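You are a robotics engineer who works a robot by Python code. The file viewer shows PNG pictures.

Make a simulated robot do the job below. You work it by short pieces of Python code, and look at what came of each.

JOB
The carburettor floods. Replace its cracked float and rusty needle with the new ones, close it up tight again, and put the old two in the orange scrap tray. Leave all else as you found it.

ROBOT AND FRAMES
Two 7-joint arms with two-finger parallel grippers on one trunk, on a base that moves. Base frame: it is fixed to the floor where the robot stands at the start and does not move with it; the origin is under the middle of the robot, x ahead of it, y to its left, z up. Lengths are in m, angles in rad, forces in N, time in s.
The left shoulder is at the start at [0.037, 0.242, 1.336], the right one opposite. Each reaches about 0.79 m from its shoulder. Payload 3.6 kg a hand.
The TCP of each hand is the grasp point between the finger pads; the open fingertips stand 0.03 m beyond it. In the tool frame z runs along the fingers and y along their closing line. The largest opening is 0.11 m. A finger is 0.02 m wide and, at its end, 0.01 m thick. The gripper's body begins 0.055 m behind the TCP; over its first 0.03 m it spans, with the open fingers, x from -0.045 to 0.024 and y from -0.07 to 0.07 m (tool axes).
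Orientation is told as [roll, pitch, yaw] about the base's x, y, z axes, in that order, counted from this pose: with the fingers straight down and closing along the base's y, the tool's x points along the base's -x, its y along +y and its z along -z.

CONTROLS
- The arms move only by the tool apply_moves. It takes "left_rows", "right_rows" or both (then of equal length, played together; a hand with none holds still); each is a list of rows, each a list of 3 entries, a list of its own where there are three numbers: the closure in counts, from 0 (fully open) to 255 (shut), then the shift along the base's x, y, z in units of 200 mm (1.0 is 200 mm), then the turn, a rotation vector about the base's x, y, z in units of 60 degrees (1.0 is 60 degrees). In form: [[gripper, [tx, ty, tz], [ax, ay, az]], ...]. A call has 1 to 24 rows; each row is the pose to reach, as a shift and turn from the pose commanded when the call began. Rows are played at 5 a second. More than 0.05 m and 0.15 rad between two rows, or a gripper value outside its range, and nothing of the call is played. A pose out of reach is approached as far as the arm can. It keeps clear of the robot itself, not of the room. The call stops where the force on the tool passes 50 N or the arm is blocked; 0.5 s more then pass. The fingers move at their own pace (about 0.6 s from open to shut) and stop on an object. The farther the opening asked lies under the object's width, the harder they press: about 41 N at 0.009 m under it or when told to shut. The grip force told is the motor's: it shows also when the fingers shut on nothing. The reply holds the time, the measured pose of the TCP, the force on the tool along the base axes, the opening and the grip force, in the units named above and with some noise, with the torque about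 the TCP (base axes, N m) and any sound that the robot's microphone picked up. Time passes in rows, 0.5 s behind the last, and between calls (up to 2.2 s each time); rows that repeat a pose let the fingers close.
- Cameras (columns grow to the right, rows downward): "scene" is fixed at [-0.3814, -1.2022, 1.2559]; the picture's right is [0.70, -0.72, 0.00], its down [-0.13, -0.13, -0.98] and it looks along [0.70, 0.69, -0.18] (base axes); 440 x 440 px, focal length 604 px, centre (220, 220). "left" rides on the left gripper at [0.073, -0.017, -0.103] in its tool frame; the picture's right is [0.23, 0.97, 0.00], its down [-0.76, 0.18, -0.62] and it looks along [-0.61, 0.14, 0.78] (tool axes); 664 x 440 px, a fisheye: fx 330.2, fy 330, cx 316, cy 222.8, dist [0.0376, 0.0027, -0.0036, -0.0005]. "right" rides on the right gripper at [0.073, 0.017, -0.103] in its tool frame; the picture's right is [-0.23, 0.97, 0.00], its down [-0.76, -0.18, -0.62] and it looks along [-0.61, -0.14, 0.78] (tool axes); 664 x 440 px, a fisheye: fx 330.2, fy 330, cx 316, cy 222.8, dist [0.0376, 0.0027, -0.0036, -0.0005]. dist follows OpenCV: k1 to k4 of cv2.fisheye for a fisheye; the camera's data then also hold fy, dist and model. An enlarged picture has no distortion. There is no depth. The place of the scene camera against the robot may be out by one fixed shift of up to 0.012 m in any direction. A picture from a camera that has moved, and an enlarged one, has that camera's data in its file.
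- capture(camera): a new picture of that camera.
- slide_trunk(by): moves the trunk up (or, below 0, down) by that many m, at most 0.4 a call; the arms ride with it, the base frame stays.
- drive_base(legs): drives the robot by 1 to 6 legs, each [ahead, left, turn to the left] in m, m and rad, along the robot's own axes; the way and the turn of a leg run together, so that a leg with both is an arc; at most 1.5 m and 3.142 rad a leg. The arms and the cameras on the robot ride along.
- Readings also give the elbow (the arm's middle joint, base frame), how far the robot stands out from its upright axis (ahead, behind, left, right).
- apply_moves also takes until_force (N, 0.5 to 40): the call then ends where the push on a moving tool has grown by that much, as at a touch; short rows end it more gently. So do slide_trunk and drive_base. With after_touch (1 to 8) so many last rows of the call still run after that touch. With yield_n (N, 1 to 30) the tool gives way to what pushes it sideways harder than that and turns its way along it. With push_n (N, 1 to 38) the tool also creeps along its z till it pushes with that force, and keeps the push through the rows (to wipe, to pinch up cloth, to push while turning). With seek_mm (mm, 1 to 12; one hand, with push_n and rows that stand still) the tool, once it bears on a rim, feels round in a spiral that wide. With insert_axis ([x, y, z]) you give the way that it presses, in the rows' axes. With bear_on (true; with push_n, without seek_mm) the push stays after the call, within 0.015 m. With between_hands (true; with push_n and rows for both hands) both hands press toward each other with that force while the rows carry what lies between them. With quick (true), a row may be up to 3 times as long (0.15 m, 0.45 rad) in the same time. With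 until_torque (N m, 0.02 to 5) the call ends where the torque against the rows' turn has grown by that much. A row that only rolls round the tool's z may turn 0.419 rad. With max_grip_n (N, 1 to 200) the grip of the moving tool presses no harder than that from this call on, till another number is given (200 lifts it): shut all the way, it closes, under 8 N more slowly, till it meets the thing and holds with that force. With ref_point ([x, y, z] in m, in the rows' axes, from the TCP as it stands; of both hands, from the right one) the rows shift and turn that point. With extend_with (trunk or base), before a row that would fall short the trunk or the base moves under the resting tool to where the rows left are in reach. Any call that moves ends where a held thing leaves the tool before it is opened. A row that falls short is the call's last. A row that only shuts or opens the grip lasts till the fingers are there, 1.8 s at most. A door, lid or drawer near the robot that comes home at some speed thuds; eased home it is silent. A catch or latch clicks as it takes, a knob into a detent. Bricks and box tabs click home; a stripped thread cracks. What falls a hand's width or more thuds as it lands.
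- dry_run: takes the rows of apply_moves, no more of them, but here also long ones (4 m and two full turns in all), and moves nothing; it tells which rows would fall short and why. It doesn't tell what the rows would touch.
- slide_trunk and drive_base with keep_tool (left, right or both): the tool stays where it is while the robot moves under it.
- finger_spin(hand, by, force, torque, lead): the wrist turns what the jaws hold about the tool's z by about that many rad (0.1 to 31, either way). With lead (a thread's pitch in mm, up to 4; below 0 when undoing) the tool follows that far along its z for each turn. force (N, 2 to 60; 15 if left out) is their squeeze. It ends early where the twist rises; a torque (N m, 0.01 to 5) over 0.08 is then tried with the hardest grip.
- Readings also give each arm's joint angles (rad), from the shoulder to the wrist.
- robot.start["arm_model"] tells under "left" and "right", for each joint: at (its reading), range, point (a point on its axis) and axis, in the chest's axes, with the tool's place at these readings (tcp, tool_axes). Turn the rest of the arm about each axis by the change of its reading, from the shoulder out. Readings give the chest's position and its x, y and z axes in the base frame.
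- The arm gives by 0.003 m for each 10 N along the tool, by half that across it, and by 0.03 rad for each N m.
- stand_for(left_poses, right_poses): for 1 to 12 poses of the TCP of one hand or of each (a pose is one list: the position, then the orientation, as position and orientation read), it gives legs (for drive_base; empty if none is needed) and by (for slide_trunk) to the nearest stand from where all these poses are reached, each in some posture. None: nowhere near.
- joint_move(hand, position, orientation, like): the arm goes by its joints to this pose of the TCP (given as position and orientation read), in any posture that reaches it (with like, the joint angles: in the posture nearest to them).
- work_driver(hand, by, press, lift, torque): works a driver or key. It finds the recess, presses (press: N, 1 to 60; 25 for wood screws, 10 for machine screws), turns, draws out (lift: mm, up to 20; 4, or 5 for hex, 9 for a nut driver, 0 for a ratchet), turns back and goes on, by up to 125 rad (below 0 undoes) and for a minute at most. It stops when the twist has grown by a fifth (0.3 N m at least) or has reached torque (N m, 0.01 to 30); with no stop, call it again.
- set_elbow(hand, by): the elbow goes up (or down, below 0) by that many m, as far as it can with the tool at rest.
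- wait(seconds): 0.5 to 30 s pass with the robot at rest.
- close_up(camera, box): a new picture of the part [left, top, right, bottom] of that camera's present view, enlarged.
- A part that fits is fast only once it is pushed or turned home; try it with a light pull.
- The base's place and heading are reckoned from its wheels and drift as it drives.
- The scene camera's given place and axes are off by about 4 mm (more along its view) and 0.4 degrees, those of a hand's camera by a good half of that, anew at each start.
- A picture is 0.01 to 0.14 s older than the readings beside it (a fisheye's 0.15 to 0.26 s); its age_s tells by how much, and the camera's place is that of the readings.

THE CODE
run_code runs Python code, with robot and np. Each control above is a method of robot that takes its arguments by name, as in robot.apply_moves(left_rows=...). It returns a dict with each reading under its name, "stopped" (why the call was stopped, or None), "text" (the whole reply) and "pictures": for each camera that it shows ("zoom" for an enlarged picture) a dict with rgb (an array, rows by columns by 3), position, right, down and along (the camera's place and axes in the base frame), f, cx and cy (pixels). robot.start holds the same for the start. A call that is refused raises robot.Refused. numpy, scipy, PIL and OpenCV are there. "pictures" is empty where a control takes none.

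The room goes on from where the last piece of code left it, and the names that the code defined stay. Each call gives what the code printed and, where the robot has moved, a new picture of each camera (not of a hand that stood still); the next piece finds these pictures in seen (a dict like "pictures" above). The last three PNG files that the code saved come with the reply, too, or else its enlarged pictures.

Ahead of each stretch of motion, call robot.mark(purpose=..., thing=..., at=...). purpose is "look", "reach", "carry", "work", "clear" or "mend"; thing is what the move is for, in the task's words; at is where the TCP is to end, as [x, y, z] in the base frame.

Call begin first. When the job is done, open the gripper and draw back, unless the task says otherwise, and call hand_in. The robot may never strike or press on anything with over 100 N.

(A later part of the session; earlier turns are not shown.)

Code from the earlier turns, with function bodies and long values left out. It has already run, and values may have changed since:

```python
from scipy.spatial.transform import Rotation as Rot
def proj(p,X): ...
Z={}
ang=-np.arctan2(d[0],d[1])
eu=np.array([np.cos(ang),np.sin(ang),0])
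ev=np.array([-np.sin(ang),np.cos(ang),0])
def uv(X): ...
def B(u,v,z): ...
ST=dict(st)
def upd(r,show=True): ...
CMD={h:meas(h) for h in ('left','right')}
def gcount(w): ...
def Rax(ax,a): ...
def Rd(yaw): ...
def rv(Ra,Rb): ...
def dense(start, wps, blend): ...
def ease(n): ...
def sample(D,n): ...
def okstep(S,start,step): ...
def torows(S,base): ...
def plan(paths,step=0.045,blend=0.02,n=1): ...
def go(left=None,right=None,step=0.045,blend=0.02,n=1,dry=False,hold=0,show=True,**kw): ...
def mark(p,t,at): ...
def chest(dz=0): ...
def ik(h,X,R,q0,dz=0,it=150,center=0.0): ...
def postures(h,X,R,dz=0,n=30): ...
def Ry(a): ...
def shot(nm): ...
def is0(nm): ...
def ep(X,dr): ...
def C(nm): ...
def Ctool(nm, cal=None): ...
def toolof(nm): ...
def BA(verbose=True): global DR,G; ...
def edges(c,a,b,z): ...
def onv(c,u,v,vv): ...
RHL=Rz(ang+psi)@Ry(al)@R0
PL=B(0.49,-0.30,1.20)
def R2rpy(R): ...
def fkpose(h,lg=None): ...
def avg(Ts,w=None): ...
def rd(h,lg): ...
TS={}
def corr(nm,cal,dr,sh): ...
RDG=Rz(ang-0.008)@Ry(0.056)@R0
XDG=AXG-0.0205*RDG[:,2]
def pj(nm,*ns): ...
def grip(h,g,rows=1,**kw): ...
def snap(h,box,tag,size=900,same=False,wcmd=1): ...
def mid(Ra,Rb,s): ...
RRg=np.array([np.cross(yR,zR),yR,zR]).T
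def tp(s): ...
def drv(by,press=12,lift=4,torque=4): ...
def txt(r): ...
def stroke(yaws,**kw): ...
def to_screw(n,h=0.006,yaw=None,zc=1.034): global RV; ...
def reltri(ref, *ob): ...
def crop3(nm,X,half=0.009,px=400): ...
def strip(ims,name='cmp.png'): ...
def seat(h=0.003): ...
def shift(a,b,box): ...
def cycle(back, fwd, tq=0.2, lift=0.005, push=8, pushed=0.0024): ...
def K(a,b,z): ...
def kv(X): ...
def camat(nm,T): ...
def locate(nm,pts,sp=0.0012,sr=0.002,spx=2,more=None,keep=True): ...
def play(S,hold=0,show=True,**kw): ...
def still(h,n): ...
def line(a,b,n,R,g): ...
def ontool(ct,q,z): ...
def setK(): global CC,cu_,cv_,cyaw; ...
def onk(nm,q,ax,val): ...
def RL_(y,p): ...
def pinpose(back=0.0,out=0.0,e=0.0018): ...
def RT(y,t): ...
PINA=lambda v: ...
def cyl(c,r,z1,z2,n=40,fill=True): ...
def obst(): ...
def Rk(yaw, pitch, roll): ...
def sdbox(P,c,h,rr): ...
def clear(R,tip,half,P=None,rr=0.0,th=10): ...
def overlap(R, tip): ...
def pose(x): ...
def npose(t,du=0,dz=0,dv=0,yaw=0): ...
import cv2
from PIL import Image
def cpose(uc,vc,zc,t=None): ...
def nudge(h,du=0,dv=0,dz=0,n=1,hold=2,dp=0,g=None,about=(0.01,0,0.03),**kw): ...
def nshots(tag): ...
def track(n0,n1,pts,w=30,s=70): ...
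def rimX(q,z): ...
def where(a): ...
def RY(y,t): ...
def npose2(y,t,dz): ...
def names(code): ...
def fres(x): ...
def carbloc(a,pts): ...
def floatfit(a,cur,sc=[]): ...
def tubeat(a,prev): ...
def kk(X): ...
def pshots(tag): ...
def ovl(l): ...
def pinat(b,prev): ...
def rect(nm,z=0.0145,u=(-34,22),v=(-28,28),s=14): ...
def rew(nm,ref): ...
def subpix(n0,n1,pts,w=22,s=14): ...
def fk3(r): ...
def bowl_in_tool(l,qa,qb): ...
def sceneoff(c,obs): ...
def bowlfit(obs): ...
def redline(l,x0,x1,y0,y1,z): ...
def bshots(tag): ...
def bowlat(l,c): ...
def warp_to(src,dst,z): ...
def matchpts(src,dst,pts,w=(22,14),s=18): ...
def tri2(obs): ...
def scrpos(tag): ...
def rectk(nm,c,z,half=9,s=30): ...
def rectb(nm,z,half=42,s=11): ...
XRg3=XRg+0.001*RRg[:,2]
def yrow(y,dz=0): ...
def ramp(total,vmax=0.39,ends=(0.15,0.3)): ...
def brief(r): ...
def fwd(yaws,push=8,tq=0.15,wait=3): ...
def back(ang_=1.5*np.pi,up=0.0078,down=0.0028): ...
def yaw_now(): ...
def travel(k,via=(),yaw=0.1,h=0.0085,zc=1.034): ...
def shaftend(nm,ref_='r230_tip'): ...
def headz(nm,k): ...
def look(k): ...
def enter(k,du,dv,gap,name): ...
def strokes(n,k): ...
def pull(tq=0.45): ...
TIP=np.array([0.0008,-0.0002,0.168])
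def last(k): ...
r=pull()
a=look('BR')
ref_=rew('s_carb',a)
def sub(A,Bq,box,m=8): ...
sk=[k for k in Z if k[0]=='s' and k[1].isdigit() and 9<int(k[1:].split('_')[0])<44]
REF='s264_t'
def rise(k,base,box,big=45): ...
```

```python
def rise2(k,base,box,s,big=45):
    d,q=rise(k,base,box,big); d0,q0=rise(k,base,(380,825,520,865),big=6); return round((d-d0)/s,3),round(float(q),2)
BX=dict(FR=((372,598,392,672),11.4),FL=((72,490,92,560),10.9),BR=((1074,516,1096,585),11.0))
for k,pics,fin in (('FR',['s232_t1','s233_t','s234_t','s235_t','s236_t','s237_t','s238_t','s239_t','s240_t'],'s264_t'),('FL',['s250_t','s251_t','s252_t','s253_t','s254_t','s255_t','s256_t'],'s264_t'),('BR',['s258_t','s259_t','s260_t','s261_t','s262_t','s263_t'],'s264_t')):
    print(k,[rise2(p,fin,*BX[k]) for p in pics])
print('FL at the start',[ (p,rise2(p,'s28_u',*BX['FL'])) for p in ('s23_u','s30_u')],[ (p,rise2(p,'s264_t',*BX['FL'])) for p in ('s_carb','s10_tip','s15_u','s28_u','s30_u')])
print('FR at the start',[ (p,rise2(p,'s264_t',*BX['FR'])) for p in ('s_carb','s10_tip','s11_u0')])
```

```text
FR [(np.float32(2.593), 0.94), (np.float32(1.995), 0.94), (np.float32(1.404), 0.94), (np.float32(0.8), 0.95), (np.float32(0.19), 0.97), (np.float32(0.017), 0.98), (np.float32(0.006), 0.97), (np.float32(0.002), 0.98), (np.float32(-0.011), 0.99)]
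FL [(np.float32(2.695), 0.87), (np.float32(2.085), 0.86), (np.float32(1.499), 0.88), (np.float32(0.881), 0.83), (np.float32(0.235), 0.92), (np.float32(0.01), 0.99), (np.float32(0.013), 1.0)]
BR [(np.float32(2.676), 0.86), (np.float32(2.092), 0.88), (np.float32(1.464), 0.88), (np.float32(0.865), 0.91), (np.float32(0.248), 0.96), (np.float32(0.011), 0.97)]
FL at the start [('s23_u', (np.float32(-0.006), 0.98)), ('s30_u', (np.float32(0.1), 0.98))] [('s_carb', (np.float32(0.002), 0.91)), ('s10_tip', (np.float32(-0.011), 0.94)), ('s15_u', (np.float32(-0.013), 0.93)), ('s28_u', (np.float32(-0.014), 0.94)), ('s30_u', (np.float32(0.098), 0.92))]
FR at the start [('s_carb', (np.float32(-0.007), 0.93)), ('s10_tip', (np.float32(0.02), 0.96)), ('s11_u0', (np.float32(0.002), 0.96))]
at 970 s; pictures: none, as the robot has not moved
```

```python
X0,Ra=CMD['right']; t0=X0+Ra@TIP; y0=yaw_now(); yE=R2rpy(RRg)[2]
tE=XRg3+RRg@TIP; tM=B(0.528,-0.283,1.098)
Sr=[]
N1=11
fz=[0.075,0.19,0.33,0.48,0.62,0.74,0.84,0.91,0.96,0.99,1.0]; fy=[0,0.04,0.12,0.23,0.35,0.47,0.59,0.71,0.82,0.91,0.97]
tilt=rv(Rd(yE),RRg)
for z_,y_ in zip(fz,fy):
    lat=max(0,(z_-0.6)/0.4); tp_=np.r_[t0[:2]+(tM[:2]-t0[:2])*lat,t0[2]+(tM[2]-t0[2])*z_]
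    R=Rot.from_rotvec(tilt*0.12*lat**2).as_matrix()@Rd(y0+(yE-y0)*y_); Sr.append((tp_-R@TIP,R,255))
for f in (0.24,0.39,0.55,0.71,0.85,0.95,1.0):
    R=Rot.from_rotvec(tilt*f).as_matrix()@Rd(yE); s=(f-0.12)/0.88; Sr.append((tM+(tE-tM)*s-R@TIP,R,255))
wl=[(B(0.505,-0.15,1.19),RL_(62,14)),(PL-0.06*RHL[:,2],RHL)]
Sl=plan({'left':wl},blend=0.02,step=0.04)['left']; print(len(Sl),len(Sr))
Sl=still('left',24-len(Sl)-1)+Sl
for i in range(len(Sl)):
    a_=Sl[i]; b_=Sr[min(i,len(Sr)-1)]
    pl=[a_[0]+a_[1]@p for p in ([0,0,0.03],[0,0.06,-0.07],[0,-0.06,-0.07],[0.095,-0.017,-0.11],[0,0,-0.15])]; pr=[b_[0]+b_[1]@p for p in ([0,0,0.1],[0,0,0.03],[0,0.07,-0.07],[0,-0.07,-0.07],[0.095,0.017,-0.11],[0,0,-0.15])]
    print(i,np.round(uv(a_[0]),3),'|',np.round(uv(b_[0]),3),kk(b_[0]+b_[1]@TIP).round(0),round(min(np.linalg.norm(p-q) for p in pl for q in pr),3))
print(robot.dry_run(left_rows=torows(Sl,CMD['left']),right_rows=torows(Sr+[Sr[-1]]*(len(Sl)-len(Sr)),CMD['right']))['text'])
```

```text
17 18
0 [ 0.505 -0.03   1.11 ] | [ 0.543 -0.291  1.17 ] [ 32. -26.  14.] 0.162
1 [ 0.505 -0.03   1.11 ] | [ 0.543 -0.291  1.182] [ 32. -26.  26.] 0.163
2 [ 0.505 -0.03   1.11 ] | [ 0.543 -0.292  1.196] [ 32. -26.  40.] 0.166
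3 [ 0.505 -0.03   1.11 ] | [ 0.544 -0.292  1.212] [ 32. -26.  56.] 0.179
4 [ 0.505 -0.03   1.11 ] | [ 0.543 -0.292  1.227] [ 31. -25.  71.] 0.202
5 [ 0.505 -0.03   1.11 ] | [ 0.538 -0.291  1.239] [ 26. -23.  83.] 0.207
6 [ 0.505 -0.033  1.112] | [ 0.534 -0.293  1.249] [ 22. -21.  93.] 0.197
7 [ 0.505 -0.039  1.116] | [ 0.53  -0.295  1.256] [ 19. -19. 101.] 0.198
8 [ 0.505 -0.049  1.122] | [ 0.528 -0.297  1.261] [ 18. -18. 106.] 0.187
9 [ 0.505 -0.061  1.131] | [ 0.526 -0.298  1.264] [ 16. -17. 109.] 0.176
10 [ 0.505 -0.073  1.139] | [ 0.526 -0.299  1.265] [ 16. -17. 110.] 0.167
11 [ 0.505 -0.086  1.147] | [ 0.519 -0.307  1.263] [ 12. -10. 110.] 0.161
12 [ 0.505 -0.098  1.155] | [ 0.511 -0.317  1.258] [  8.  -1. 110.] 0.158
13 [ 0.505 -0.111  1.164] | [ 0.503 -0.327  1.251] [  4.   9. 110.] 0.147
14 [ 0.505 -0.123  1.172] | [ 0.495 -0.335  1.241] [ -1.  19. 110.] 0.138
15 [ 0.505 -0.135  1.18 ] | [ 0.488 -0.342  1.23 ] [ -5.  27. 110.] 0.132
16 [ 0.505 -0.148  1.189] | [ 0.484 -0.346  1.222] [ -8.  33. 110.] 0.125
17 [ 0.504 -0.17   1.2  ] | [ 0.481 -0.348  1.217] [ -9.  37. 111.] 0.101
18 [ 0.502 -0.195  1.212] | [ 0.481 -0.348  1.217] [ -9.  37. 111.] 0.079
19 [ 0.5   -0.221  1.224] | [ 0.481 -0.348  1.217] [ -9.  37. 111.] 0.067
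20 [ 0.499 -0.239  1.233] | [ 0.481 -0.348  1.217] [ -9.  37. 111.] 0.067
21 [ 0.498 -0.252  1.239] | [ 0.481 -0.348  1.217] [ -9.  37. 111.] 0.059
22 [ 0.497 -0.258  1.242] | [ 0.481 -0.348  1.217] [ -9.  37. 111.] 0.055
right hand would fall short: row 12, 13, 14, 15, 16, 17, 18, 19, 20, 21, 22, 23 (row 12: joint 3, 7 at its end (1 is at the shoulder); short by 0.001 m and 0.367 rad; another posture of the arm reaches the last pose; with extend_with the robot looks for a place from which the rows are in reach)
at 970 s; pictures: scene
```

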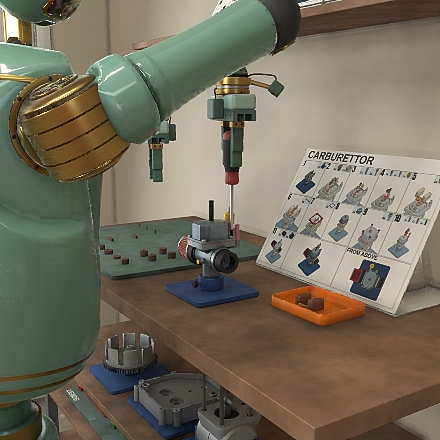

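```python
def unwrap(rows):
    prev=np.zeros(3); out=[]
    for g,t,a_ in rows:
        v=np.array(a_)*np.pi/3; n=np.linalg.norm(v)
        if n>1e-6:
            w=v-2*np.pi*v/n
            if np.linalg.norm(w-prev)<np.linalg.norm(v-prev): v=w
        prev=v; out.append([g,t,[float(x) for x in v/(np.pi/3)]])
    return out
RL_rows=torows(Sl,CMD['left']); RR_rows=unwrap(torows(Sr+[Sr[-1]]*(len(Sl)-len(Sr)),CMD['right']))
print(np.round([r_[2] for r_ in RR_rows[8:14]],2))
print(robot.dry_run(left_rows=RL_rows,right_rows=RR_rows)['text']); print(ST['right_joint angles'])
```

```text
[[-0.02 -0.1   2.52]
 [-0.04 -0.12  2.79]
 [-0.06 -0.13  2.98]
 [-0.13 -0.26  3.06]
 [-0.22 -0.41  3.05]
 [-0.31 -0.58  3.02]]
every row is in reach
[2.173, 0.045, -1.796, 1.365, -1.616, 1.805, 0.85]
at 970 s; pictures: scene
```

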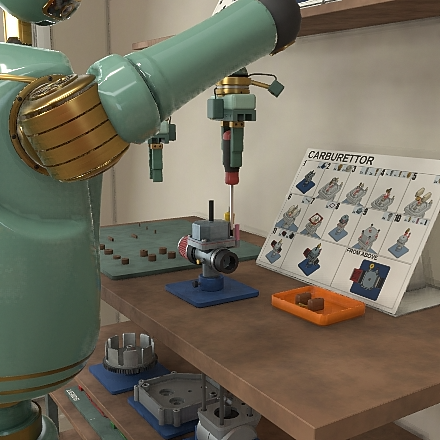

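```python
mark('carry','screwdriver',XRg3)
r=robot.apply_moves(left_rows=RL_rows+[RL_rows[-1]],right_rows=RR_rows+[RR_rows[-1]],quick=True); upd(r); print(txt(r))
if not r['stopped']:
    CMD['left']=Sl[-1][:2]; CMD['right']=Sr[-1][:2]
c_=snap('left',[215,0,455,290],'drv')
b=snap('right',[215,30,475,290],'drv',same=True)
TR=TS[shot(b)]; TLn=TS[shot(c_)]
print([np.round(TLn[1].T@(TR[0]+TR[1]@[0.0005,0,z]-TLn[0]),4) for z in (0,0.047,0.167)])
print([np.round(proj(C(c_),TR[0]+TR[1]@[0.0005,0,z])) for z in (0.03,0.047,0.06,0.08,0.167)])
```

```text
t 974.9 stopped None
  left [0.4091, -0.3796, 1.2415] [-0.001, 0.783, 1.133] F [0.3, 0.6, -0.5] T [0.02, 0.02, -0.04] op 0.0498 g 0.1
  right [0.374, -0.4623, 1.2166] [0.781, -0.104, -0.334] F [-0.6, 0.2, -0.3] T [-0.01, 0.03, 0.03] op 0.0288 g 39.6
["left joints allow a turn about the tool's z of: [6.283, -0.175]", "right joints allow a turn about the tool's z of: [4.887, -1.047]"]
l265_drv est-cmd [-1.1  2.2 -0.5  1.8 -0.2  6. ]
r265_drv est-cmd [ 1.2  1.1 -0.6 -2.6 -0.3  5.7]
[array([ 0.0465, -0.0006,  0.0821]), array([-0.0005, -0.0006,  0.0821]), array([-0.1205, -0.0007,  0.0822])]
[array([393., 394.]), array([375., 470.]), array([363., 522.]), array([345., 595.]), array([288., 834.])]
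at 975 s; pictures: scene, right, left, l265_drv.png, r265_drv.png
```

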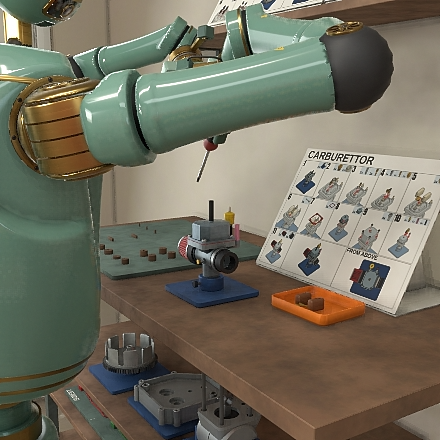

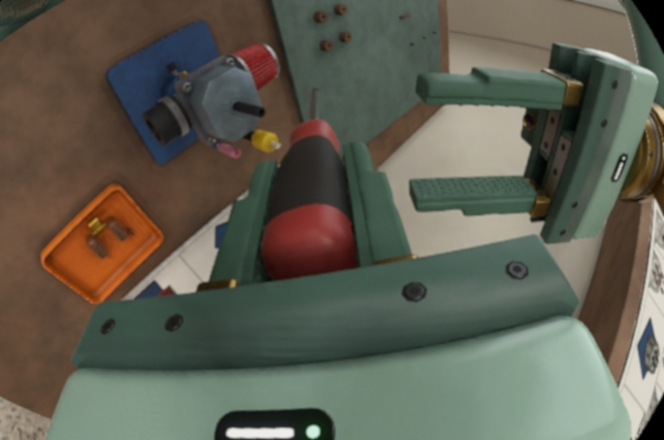

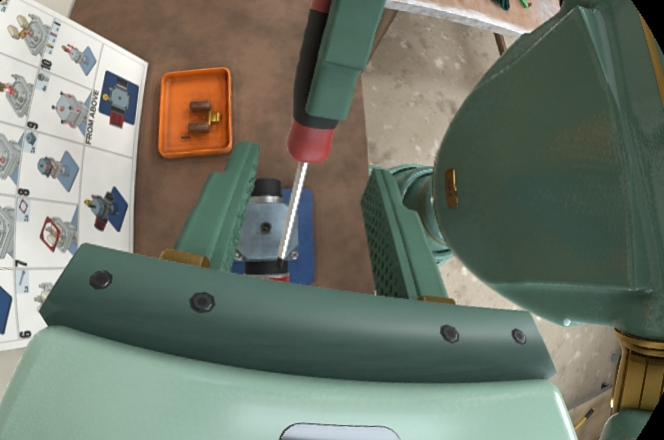

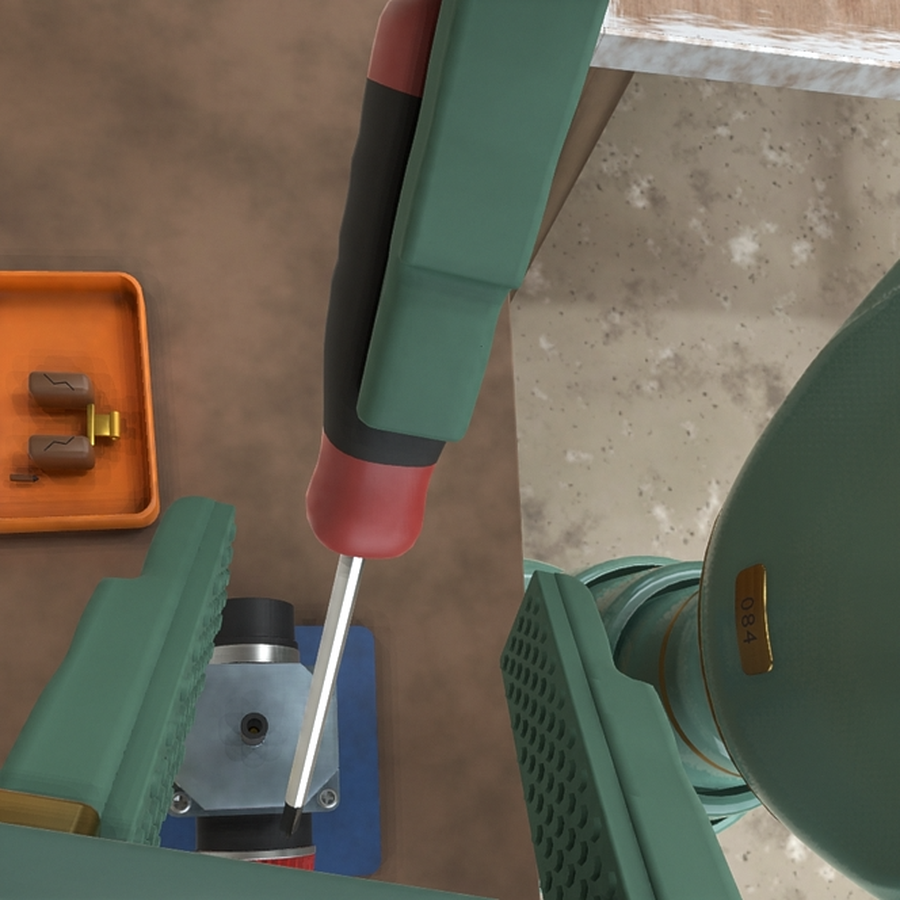

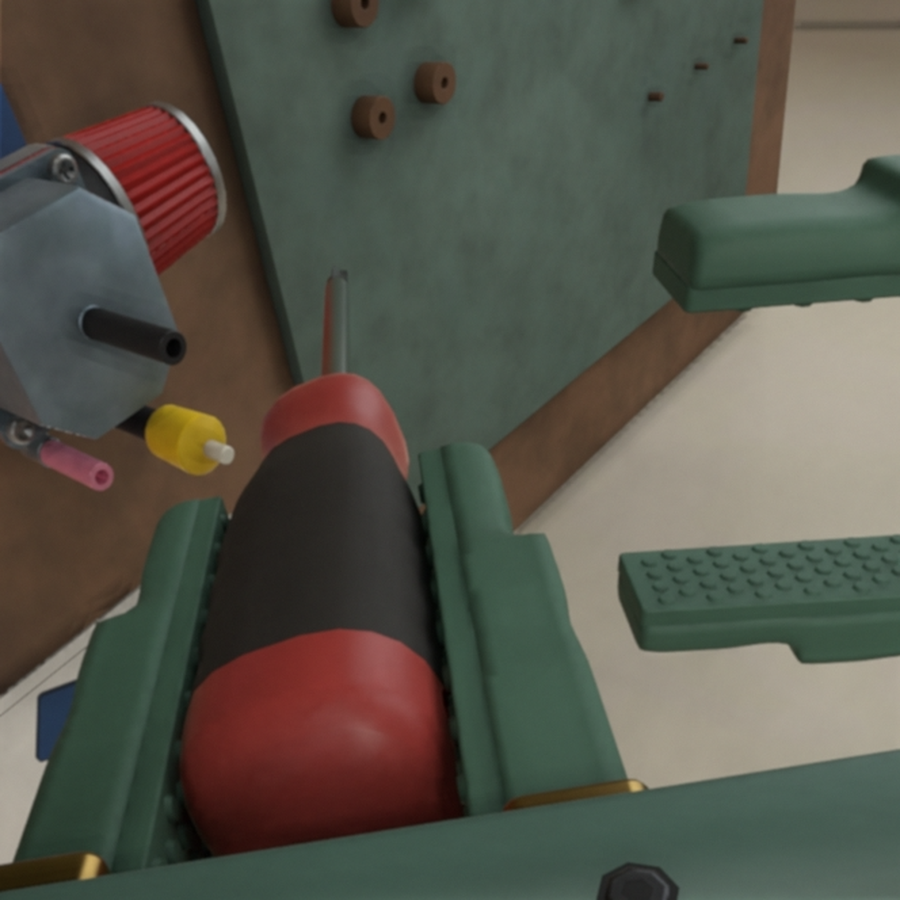

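```python
PL3=CMD['left'][0]+0.0609*RHL[:,2]-0.0006*RHL[:,1]-0.0003*RHL[:,0]
mark('reach','screwdriver',PL3)
r=go(left=[(PL3,RHL)],step=0.02,hold=1)
if not r['stopped']:
    r=grip('left',255,rows=2,max_grip_n=35); print(r['right_wrist_force'],r['right_wrist_torque'])
c_=snap('left',[240,0,470,290],'drv')
```

```text
rows 7 t 976.5 stopped None
["left joints allow a turn about the tool's z of: [6.283, -0.349]"]
  left [0.3912, -0.4186, 1.1991] [-0.001, 0.783, 1.133] F [-0.7, -1.0, -0.8] T [0.03, 0.02, 0.0] op 0.0498 g 0.1 err mm [-1.9  1.4 -0.1]
t 977.7 stopped None
  left [0.3912, -0.4189, 1.1993] [0.001, 0.783, 1.137] F [1.5, -0.8, -0.3] T [0.01, -0.01, 0.0] op 0.0273 g 32.7
[-2.6, 0.9, 0.9] [-0.03, 0.08, 0.08]
l266_drv est-cmd [-1.1  1.   0.3  2.   1.4  7.5]
at 978 s; pictures: scene, left, l266_drv.png
```

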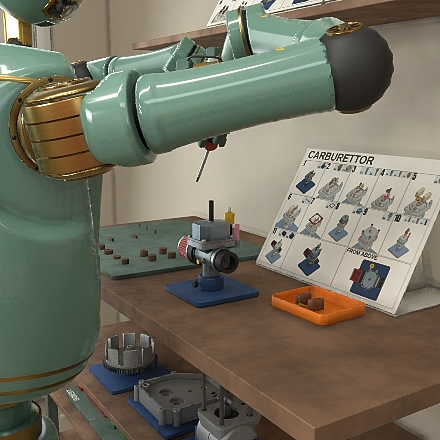

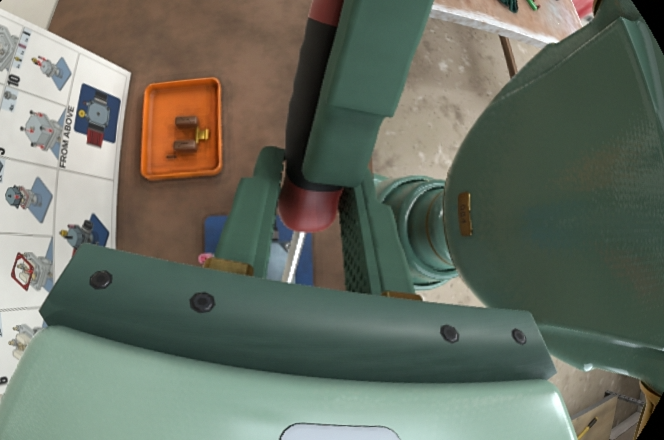

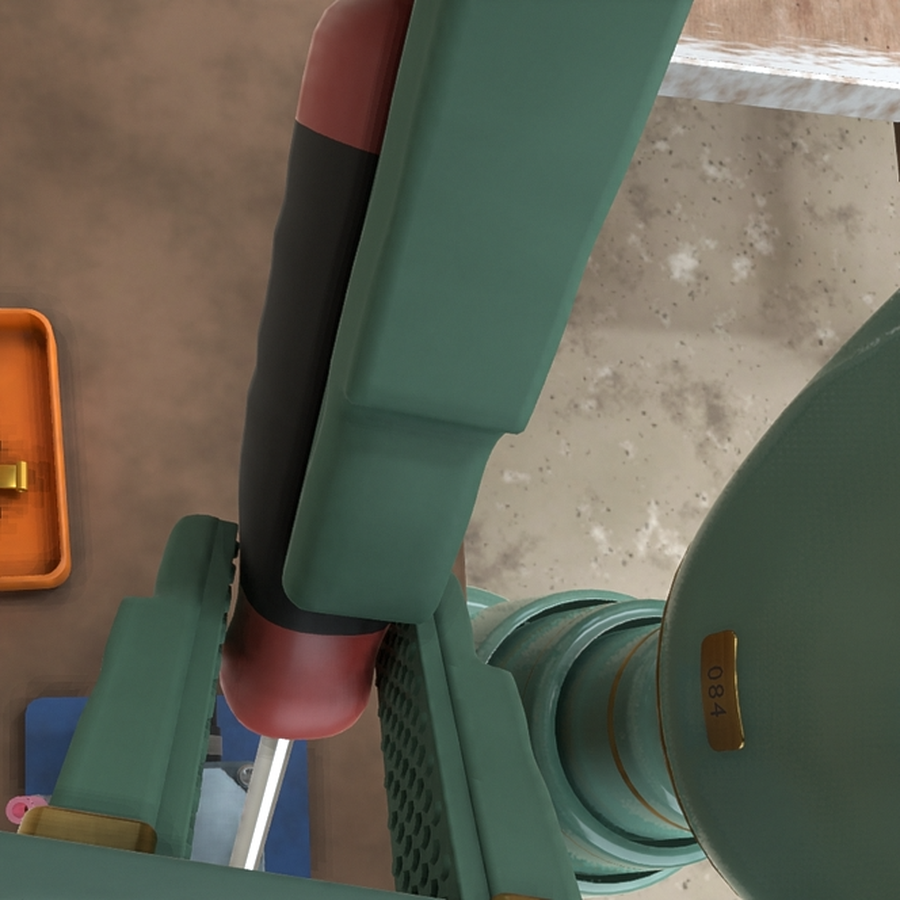

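```python
XRo=CMD['right'][0]-0.085*RRg[:,2]
mark('clear','screwdriver',XRo)
r=grip('right',gcount(0.05),rows=2)
c_=snap('left',[240,0,470,290],'drv')
XDE=XDG-0.003*eu
wl=[(B(0.52,-0.17,1.19),RL_(60,16)),(B(0.56,-0.07,1.08),RL_(10,3)),(XDE+[0,0,0.06],RDG),(XDE+[0,0,0.008],RDG)]
XRE=B(0.44,-0.50,1.25); RRE=Rd(ang)
wr=[(XRo,RRg),(XRE,RRE,0)]
Sr=plan({'right':wr},step=0.03,blend=0.015)['right']; Sl=still('left',5)+plan({'left':wl},blend=0.025,step=0.04)['left']
print(len(Sl),len(Sr),[np.round(uv(s_[0]),3).tolist() for s_ in Sr[:7]],[s_[2] for s_ in Sr])
r=go(left=wl,right=wr,dry=True)
Image.fromarray(np.hstack([Z['l227_drv']['rgb'],Z[c_]['rgb']])).save('cmp.png')
```

```text
t 978.5 stopped None
  right [0.3737, -0.4625, 1.2153] [0.782, -0.102, -0.332] F [-0.3, 0.6, 0.8] T [0.03, 0.0, 0.0] op 0.0498 g 0.1
l267_drv est-cmd [-1.7  0.4 -0.1  2.4  1.   7.3]
24 14 [[0.48, -0.353, 1.222], [0.479, -0.363, 1.233], [0.476, -0.378, 1.248], [0.472, -0.399, 1.268], [0.469, -0.414, 1.275], [0.465, -0.425, 1.272], [0.461, -0.437, 1.268]] [np.float64(139.0), np.float64(139.0), np.float64(139.0), np.float64(139.0), np.float64(128.90697226502311), np.float64(111.71937596302003), np.float64(94.53177966101694), np.float64(77.34418335901387), np.float64(60.156587057010796), np.float64(42.96899075500771), np.float64(25.7813944530046), np.float64(12.890697226502306), np.float64(4.2968990755007805), np.float64(0.0)]
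17 rows: every row is in reach
at 979 s; pictures: scene, right, l267_drv.png, cmp.png
```

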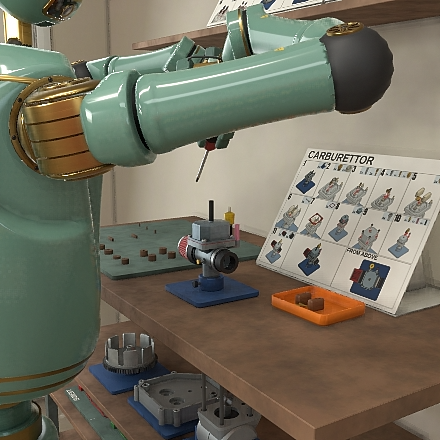

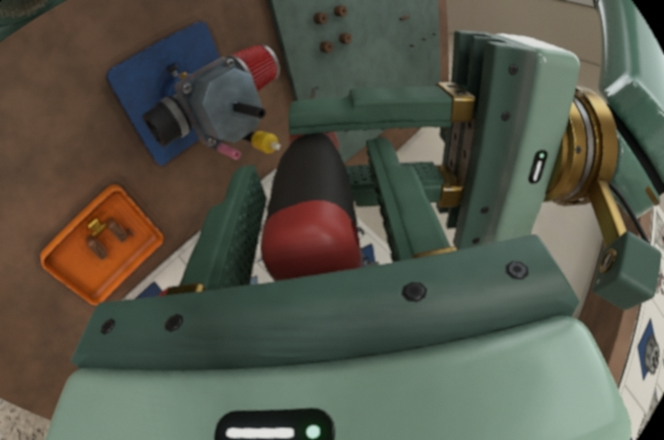

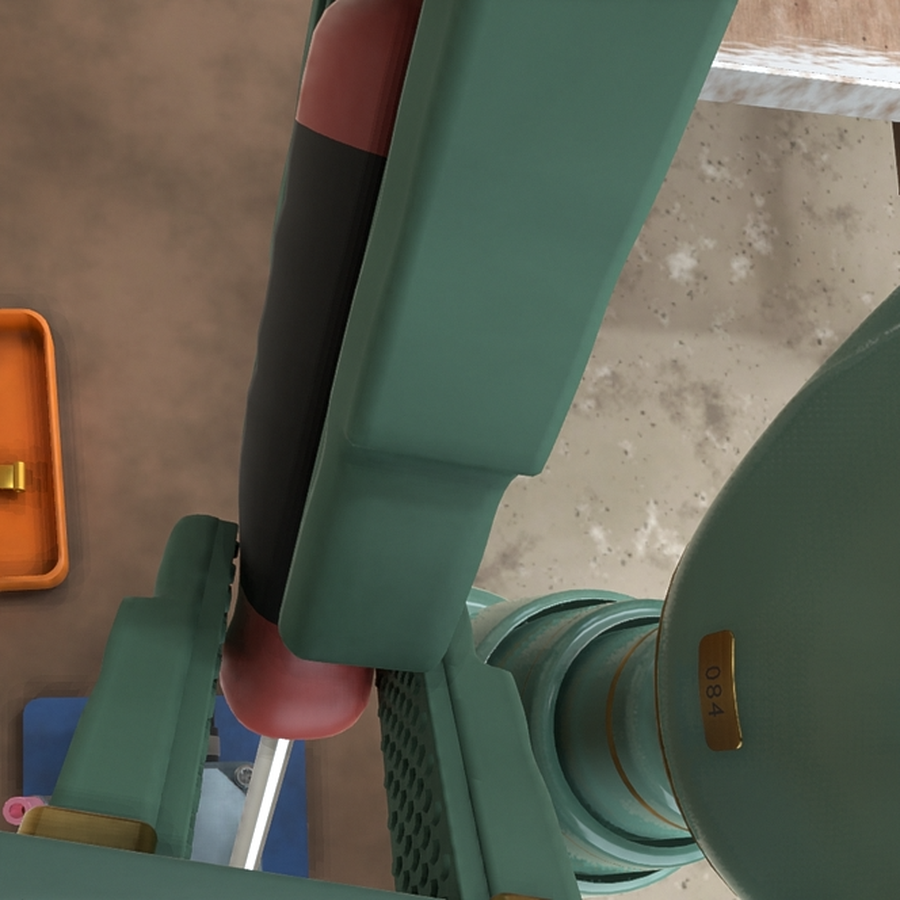

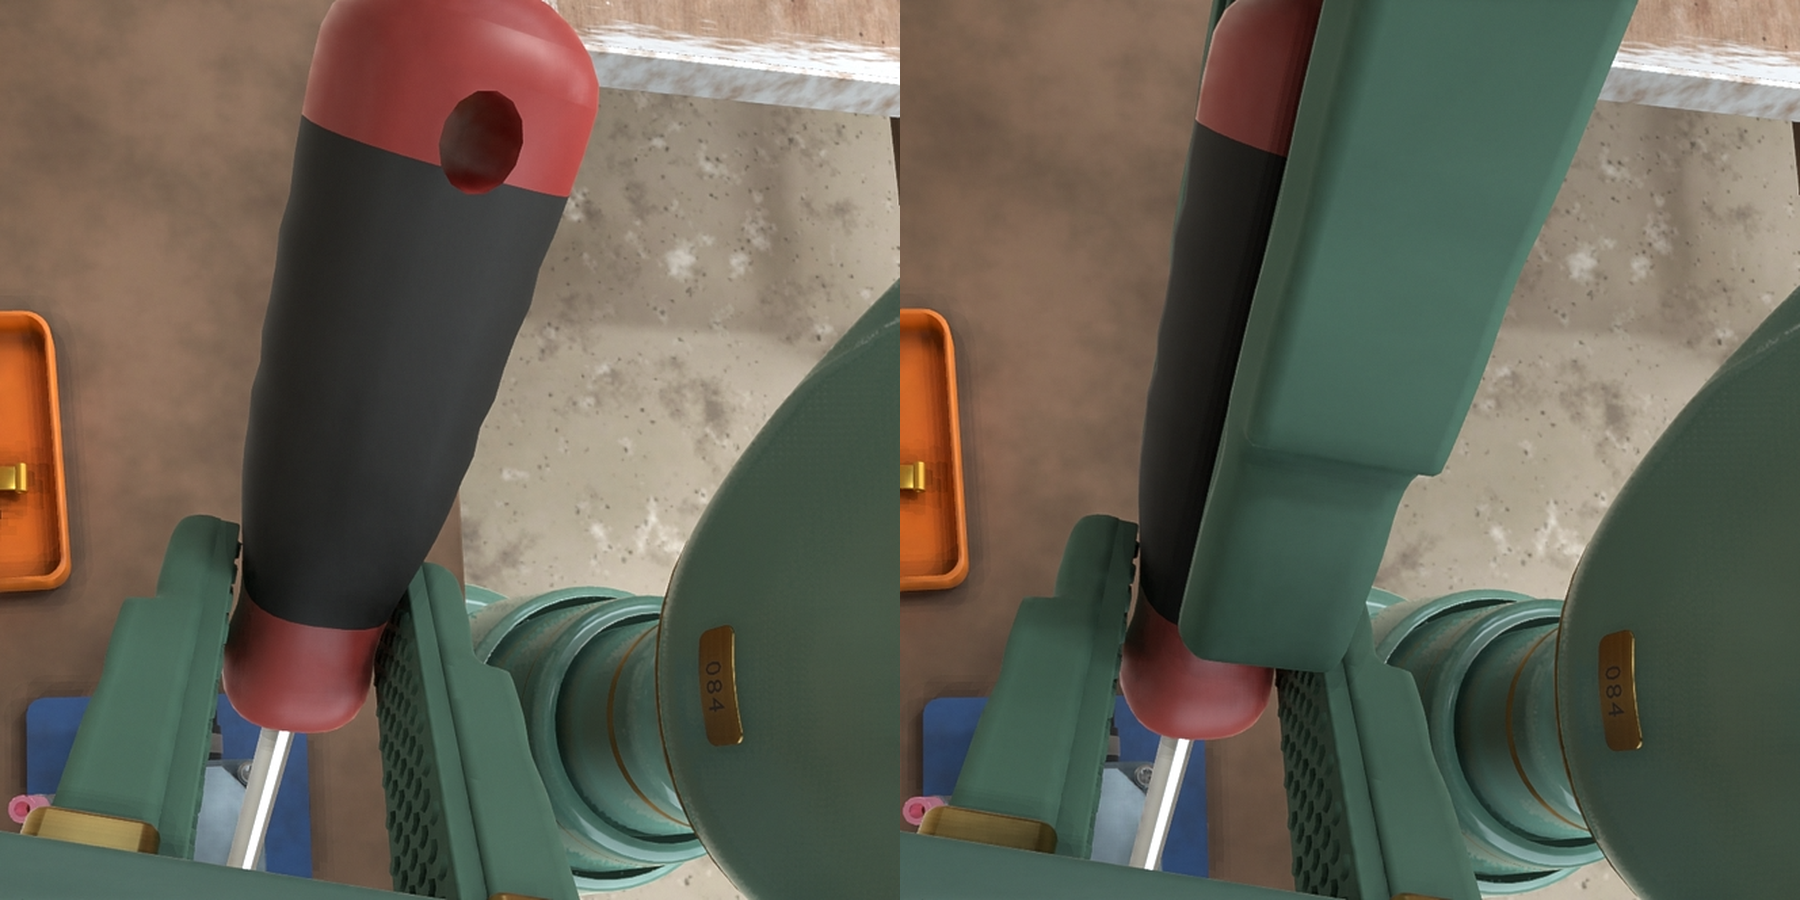

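```python
mark('carry','screwdriver',XDE)
r=play({'left':Sl,'right':Sr})
b=snap('left',[215,0,475,290],'drv')
```

```text
rows 24 t 983.8 stopped None []
  left [0.5364, -0.1982, 0.9306] [-0.005, 0.054, -0.267] F [0.4, 0.1, 0.7] T [0.0, 0.01, 0.02] op 0.0273 g 32.1 err mm [-2.   1.6 -0.6]
  right [0.2925, -0.5996, 1.2501] [-0.001, 0.003, -0.267] F [-0.2, -0.1, 0.4] T [0.0, -0.02, -0.02] op 0.1077 g 0.0 err mm [ 1.  -0.7  0.1]
l268_drv est-cmd [-2.6  1.9 -0.7 -4.2 -1.6  9.8]
at 984 s; pictures: scene, right, left, l268_drv.png
```

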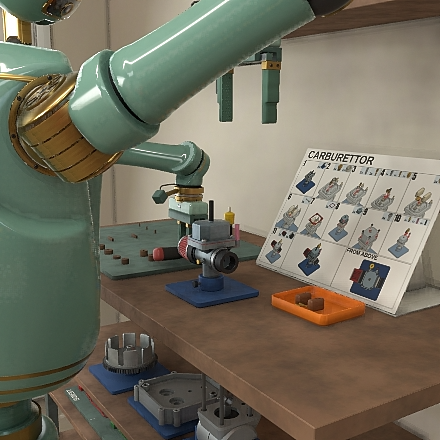

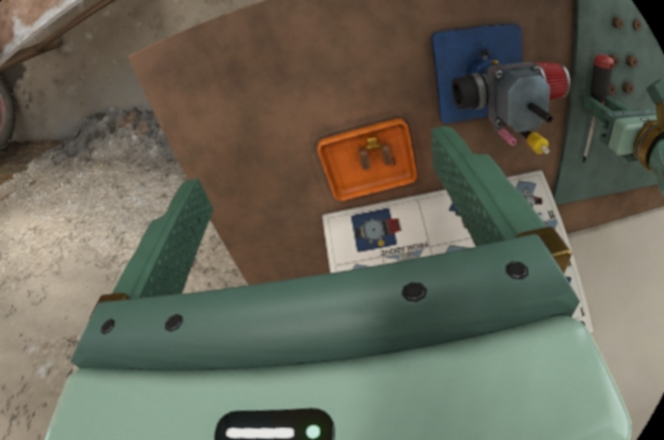

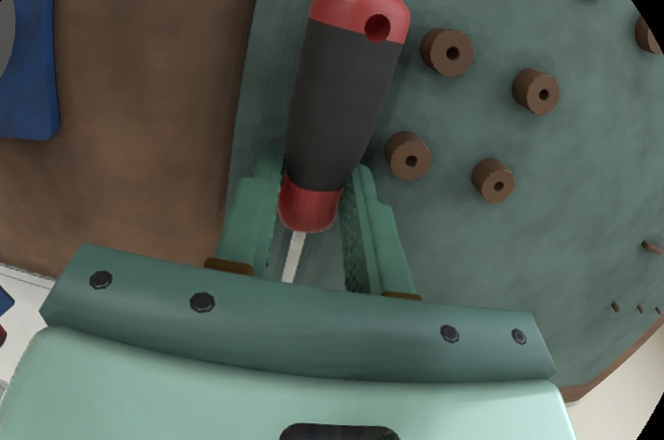

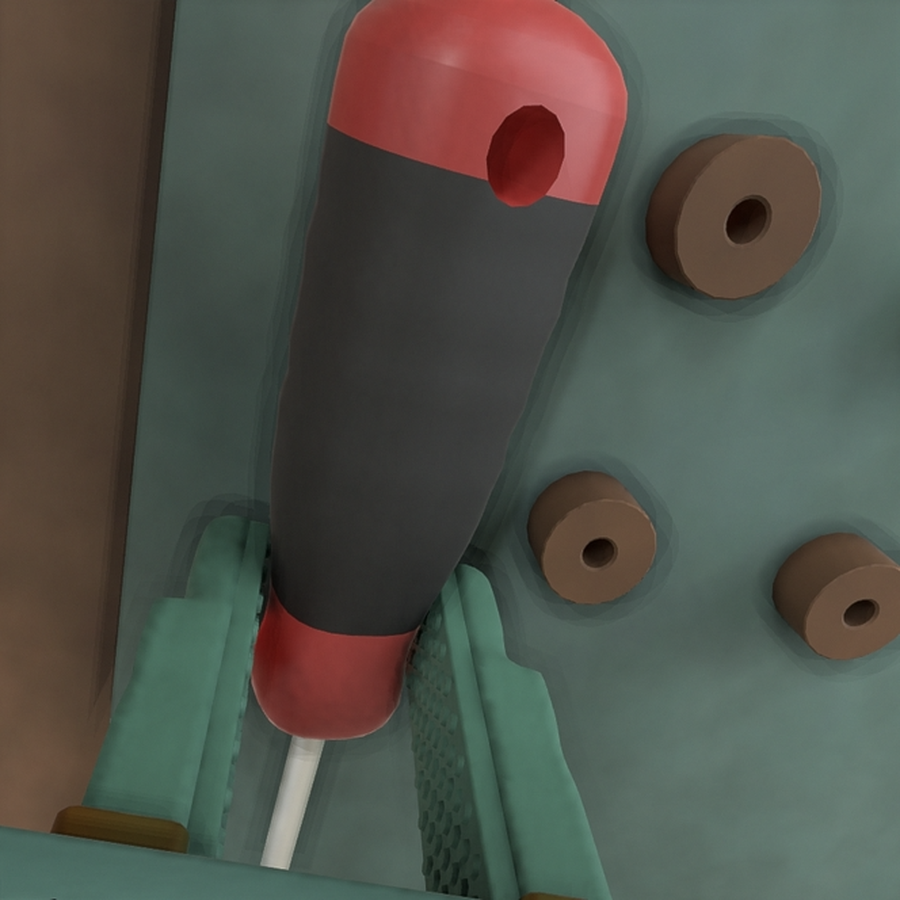

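```python
r=go(left=[(XDE-0.002*ev+[0.001,0,-0.003],RDG)],step=0.002,until_force=2.5)
b=snap('left',[215,0,475,290],'drv')
```

```text
rows 9 t 985.7 stopped stopped in row 7 (left hand): the force on the tool changed by as much as was asked; the commanded pose now lies on the row's line, as far along as the tool got
["left joints allow a turn about the tool's z of: [4.712, -1.745]", "stopped in row 7 (left hand): the force on the tool changed by as much as was asked; the commanded pose now lies on the row's line, as far along as the tool got"]
  left [0.5387, -0.2009, 0.9239] [-0.005, 0.054, -0.267] F [-0.2, 0.4, 0.0] T [-0.02, -0.02, -0.01] op 0.0272 g 31.9 err mm [0. 0. 0.]
l269_drv est-cmd [-0.8  1.   0.5  1.2 -1.1 -0.3]
at 986 s; pictures: scene, left, l269_drv.png
```

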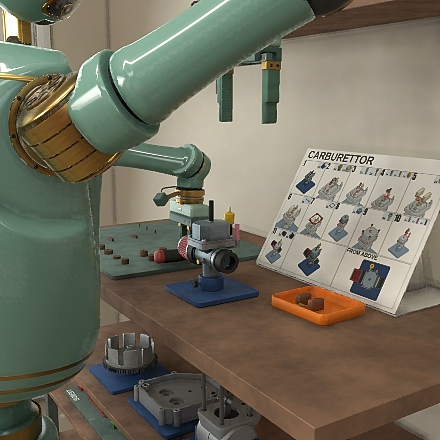

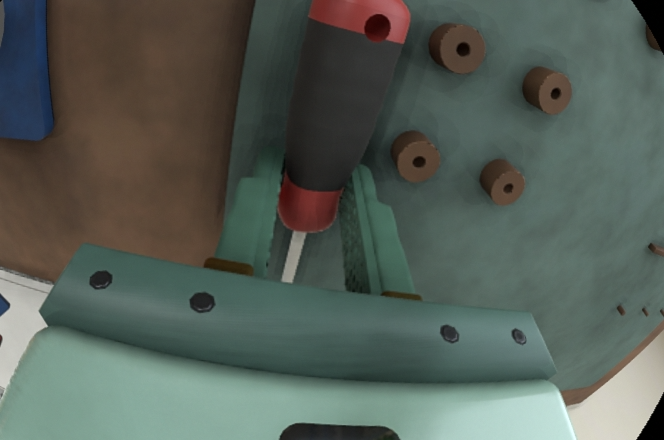

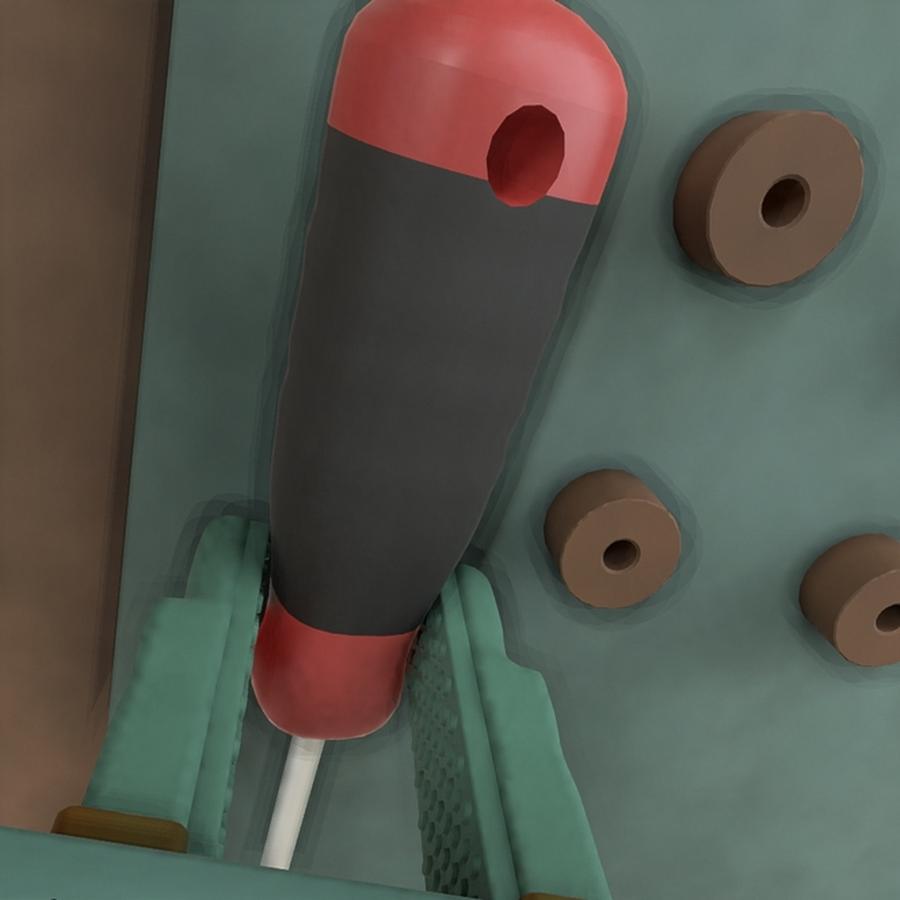

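```python
XLE=B(0.48,-0.03,1.14)
mark('clear','screwdriver',XLE)
r=grip('left',gcount(0.038),rows=2)
x0,Ra=CMD['left']
r=go(left=[(x0+[0,0,0.06],Ra),(XLE,Rd(ang-0.15),0)],step=0.035,hold=1)
s1=snap('scene',[90,150,380,340],'end',1400)
l1=snap('left',[0,0,440,290],'end',1400,same=True)
r1=snap('right',[300,0,620,220],'end',1400,same=True)
```

```text
t 986.4 stopped None
  left [0.5383, -0.2011, 0.924] [-0.004, 0.053, -0.267] F [-0.1, -0.6, 0.0] T [0.02, 0.01, -0.03] op 0.0379 g 0.1
rows 11 t 988.7 stopped None
["left joints allow a turn about the tool's z of: [4.887, -1.92]"]
  left [0.4544, -0.1549, 1.1396] [0.005, -0.003, -0.422] F [0.8, 0.1, -0.7] T [0.01, 0.04, 0.0] op 0.11 g 0.0 err mm [-0.4  1.4 -0.4]
s270_end
l270_end est-cmd [-1.9  1.6 -0.1  4.9 -4.2 -3.6]
r270_end est-cmd [0.7 0.1 0.5 0.2 2.4 1. ]
at 989 s; pictures: scene, left, s270_end.png, l270_end.png, r270_end.png
```

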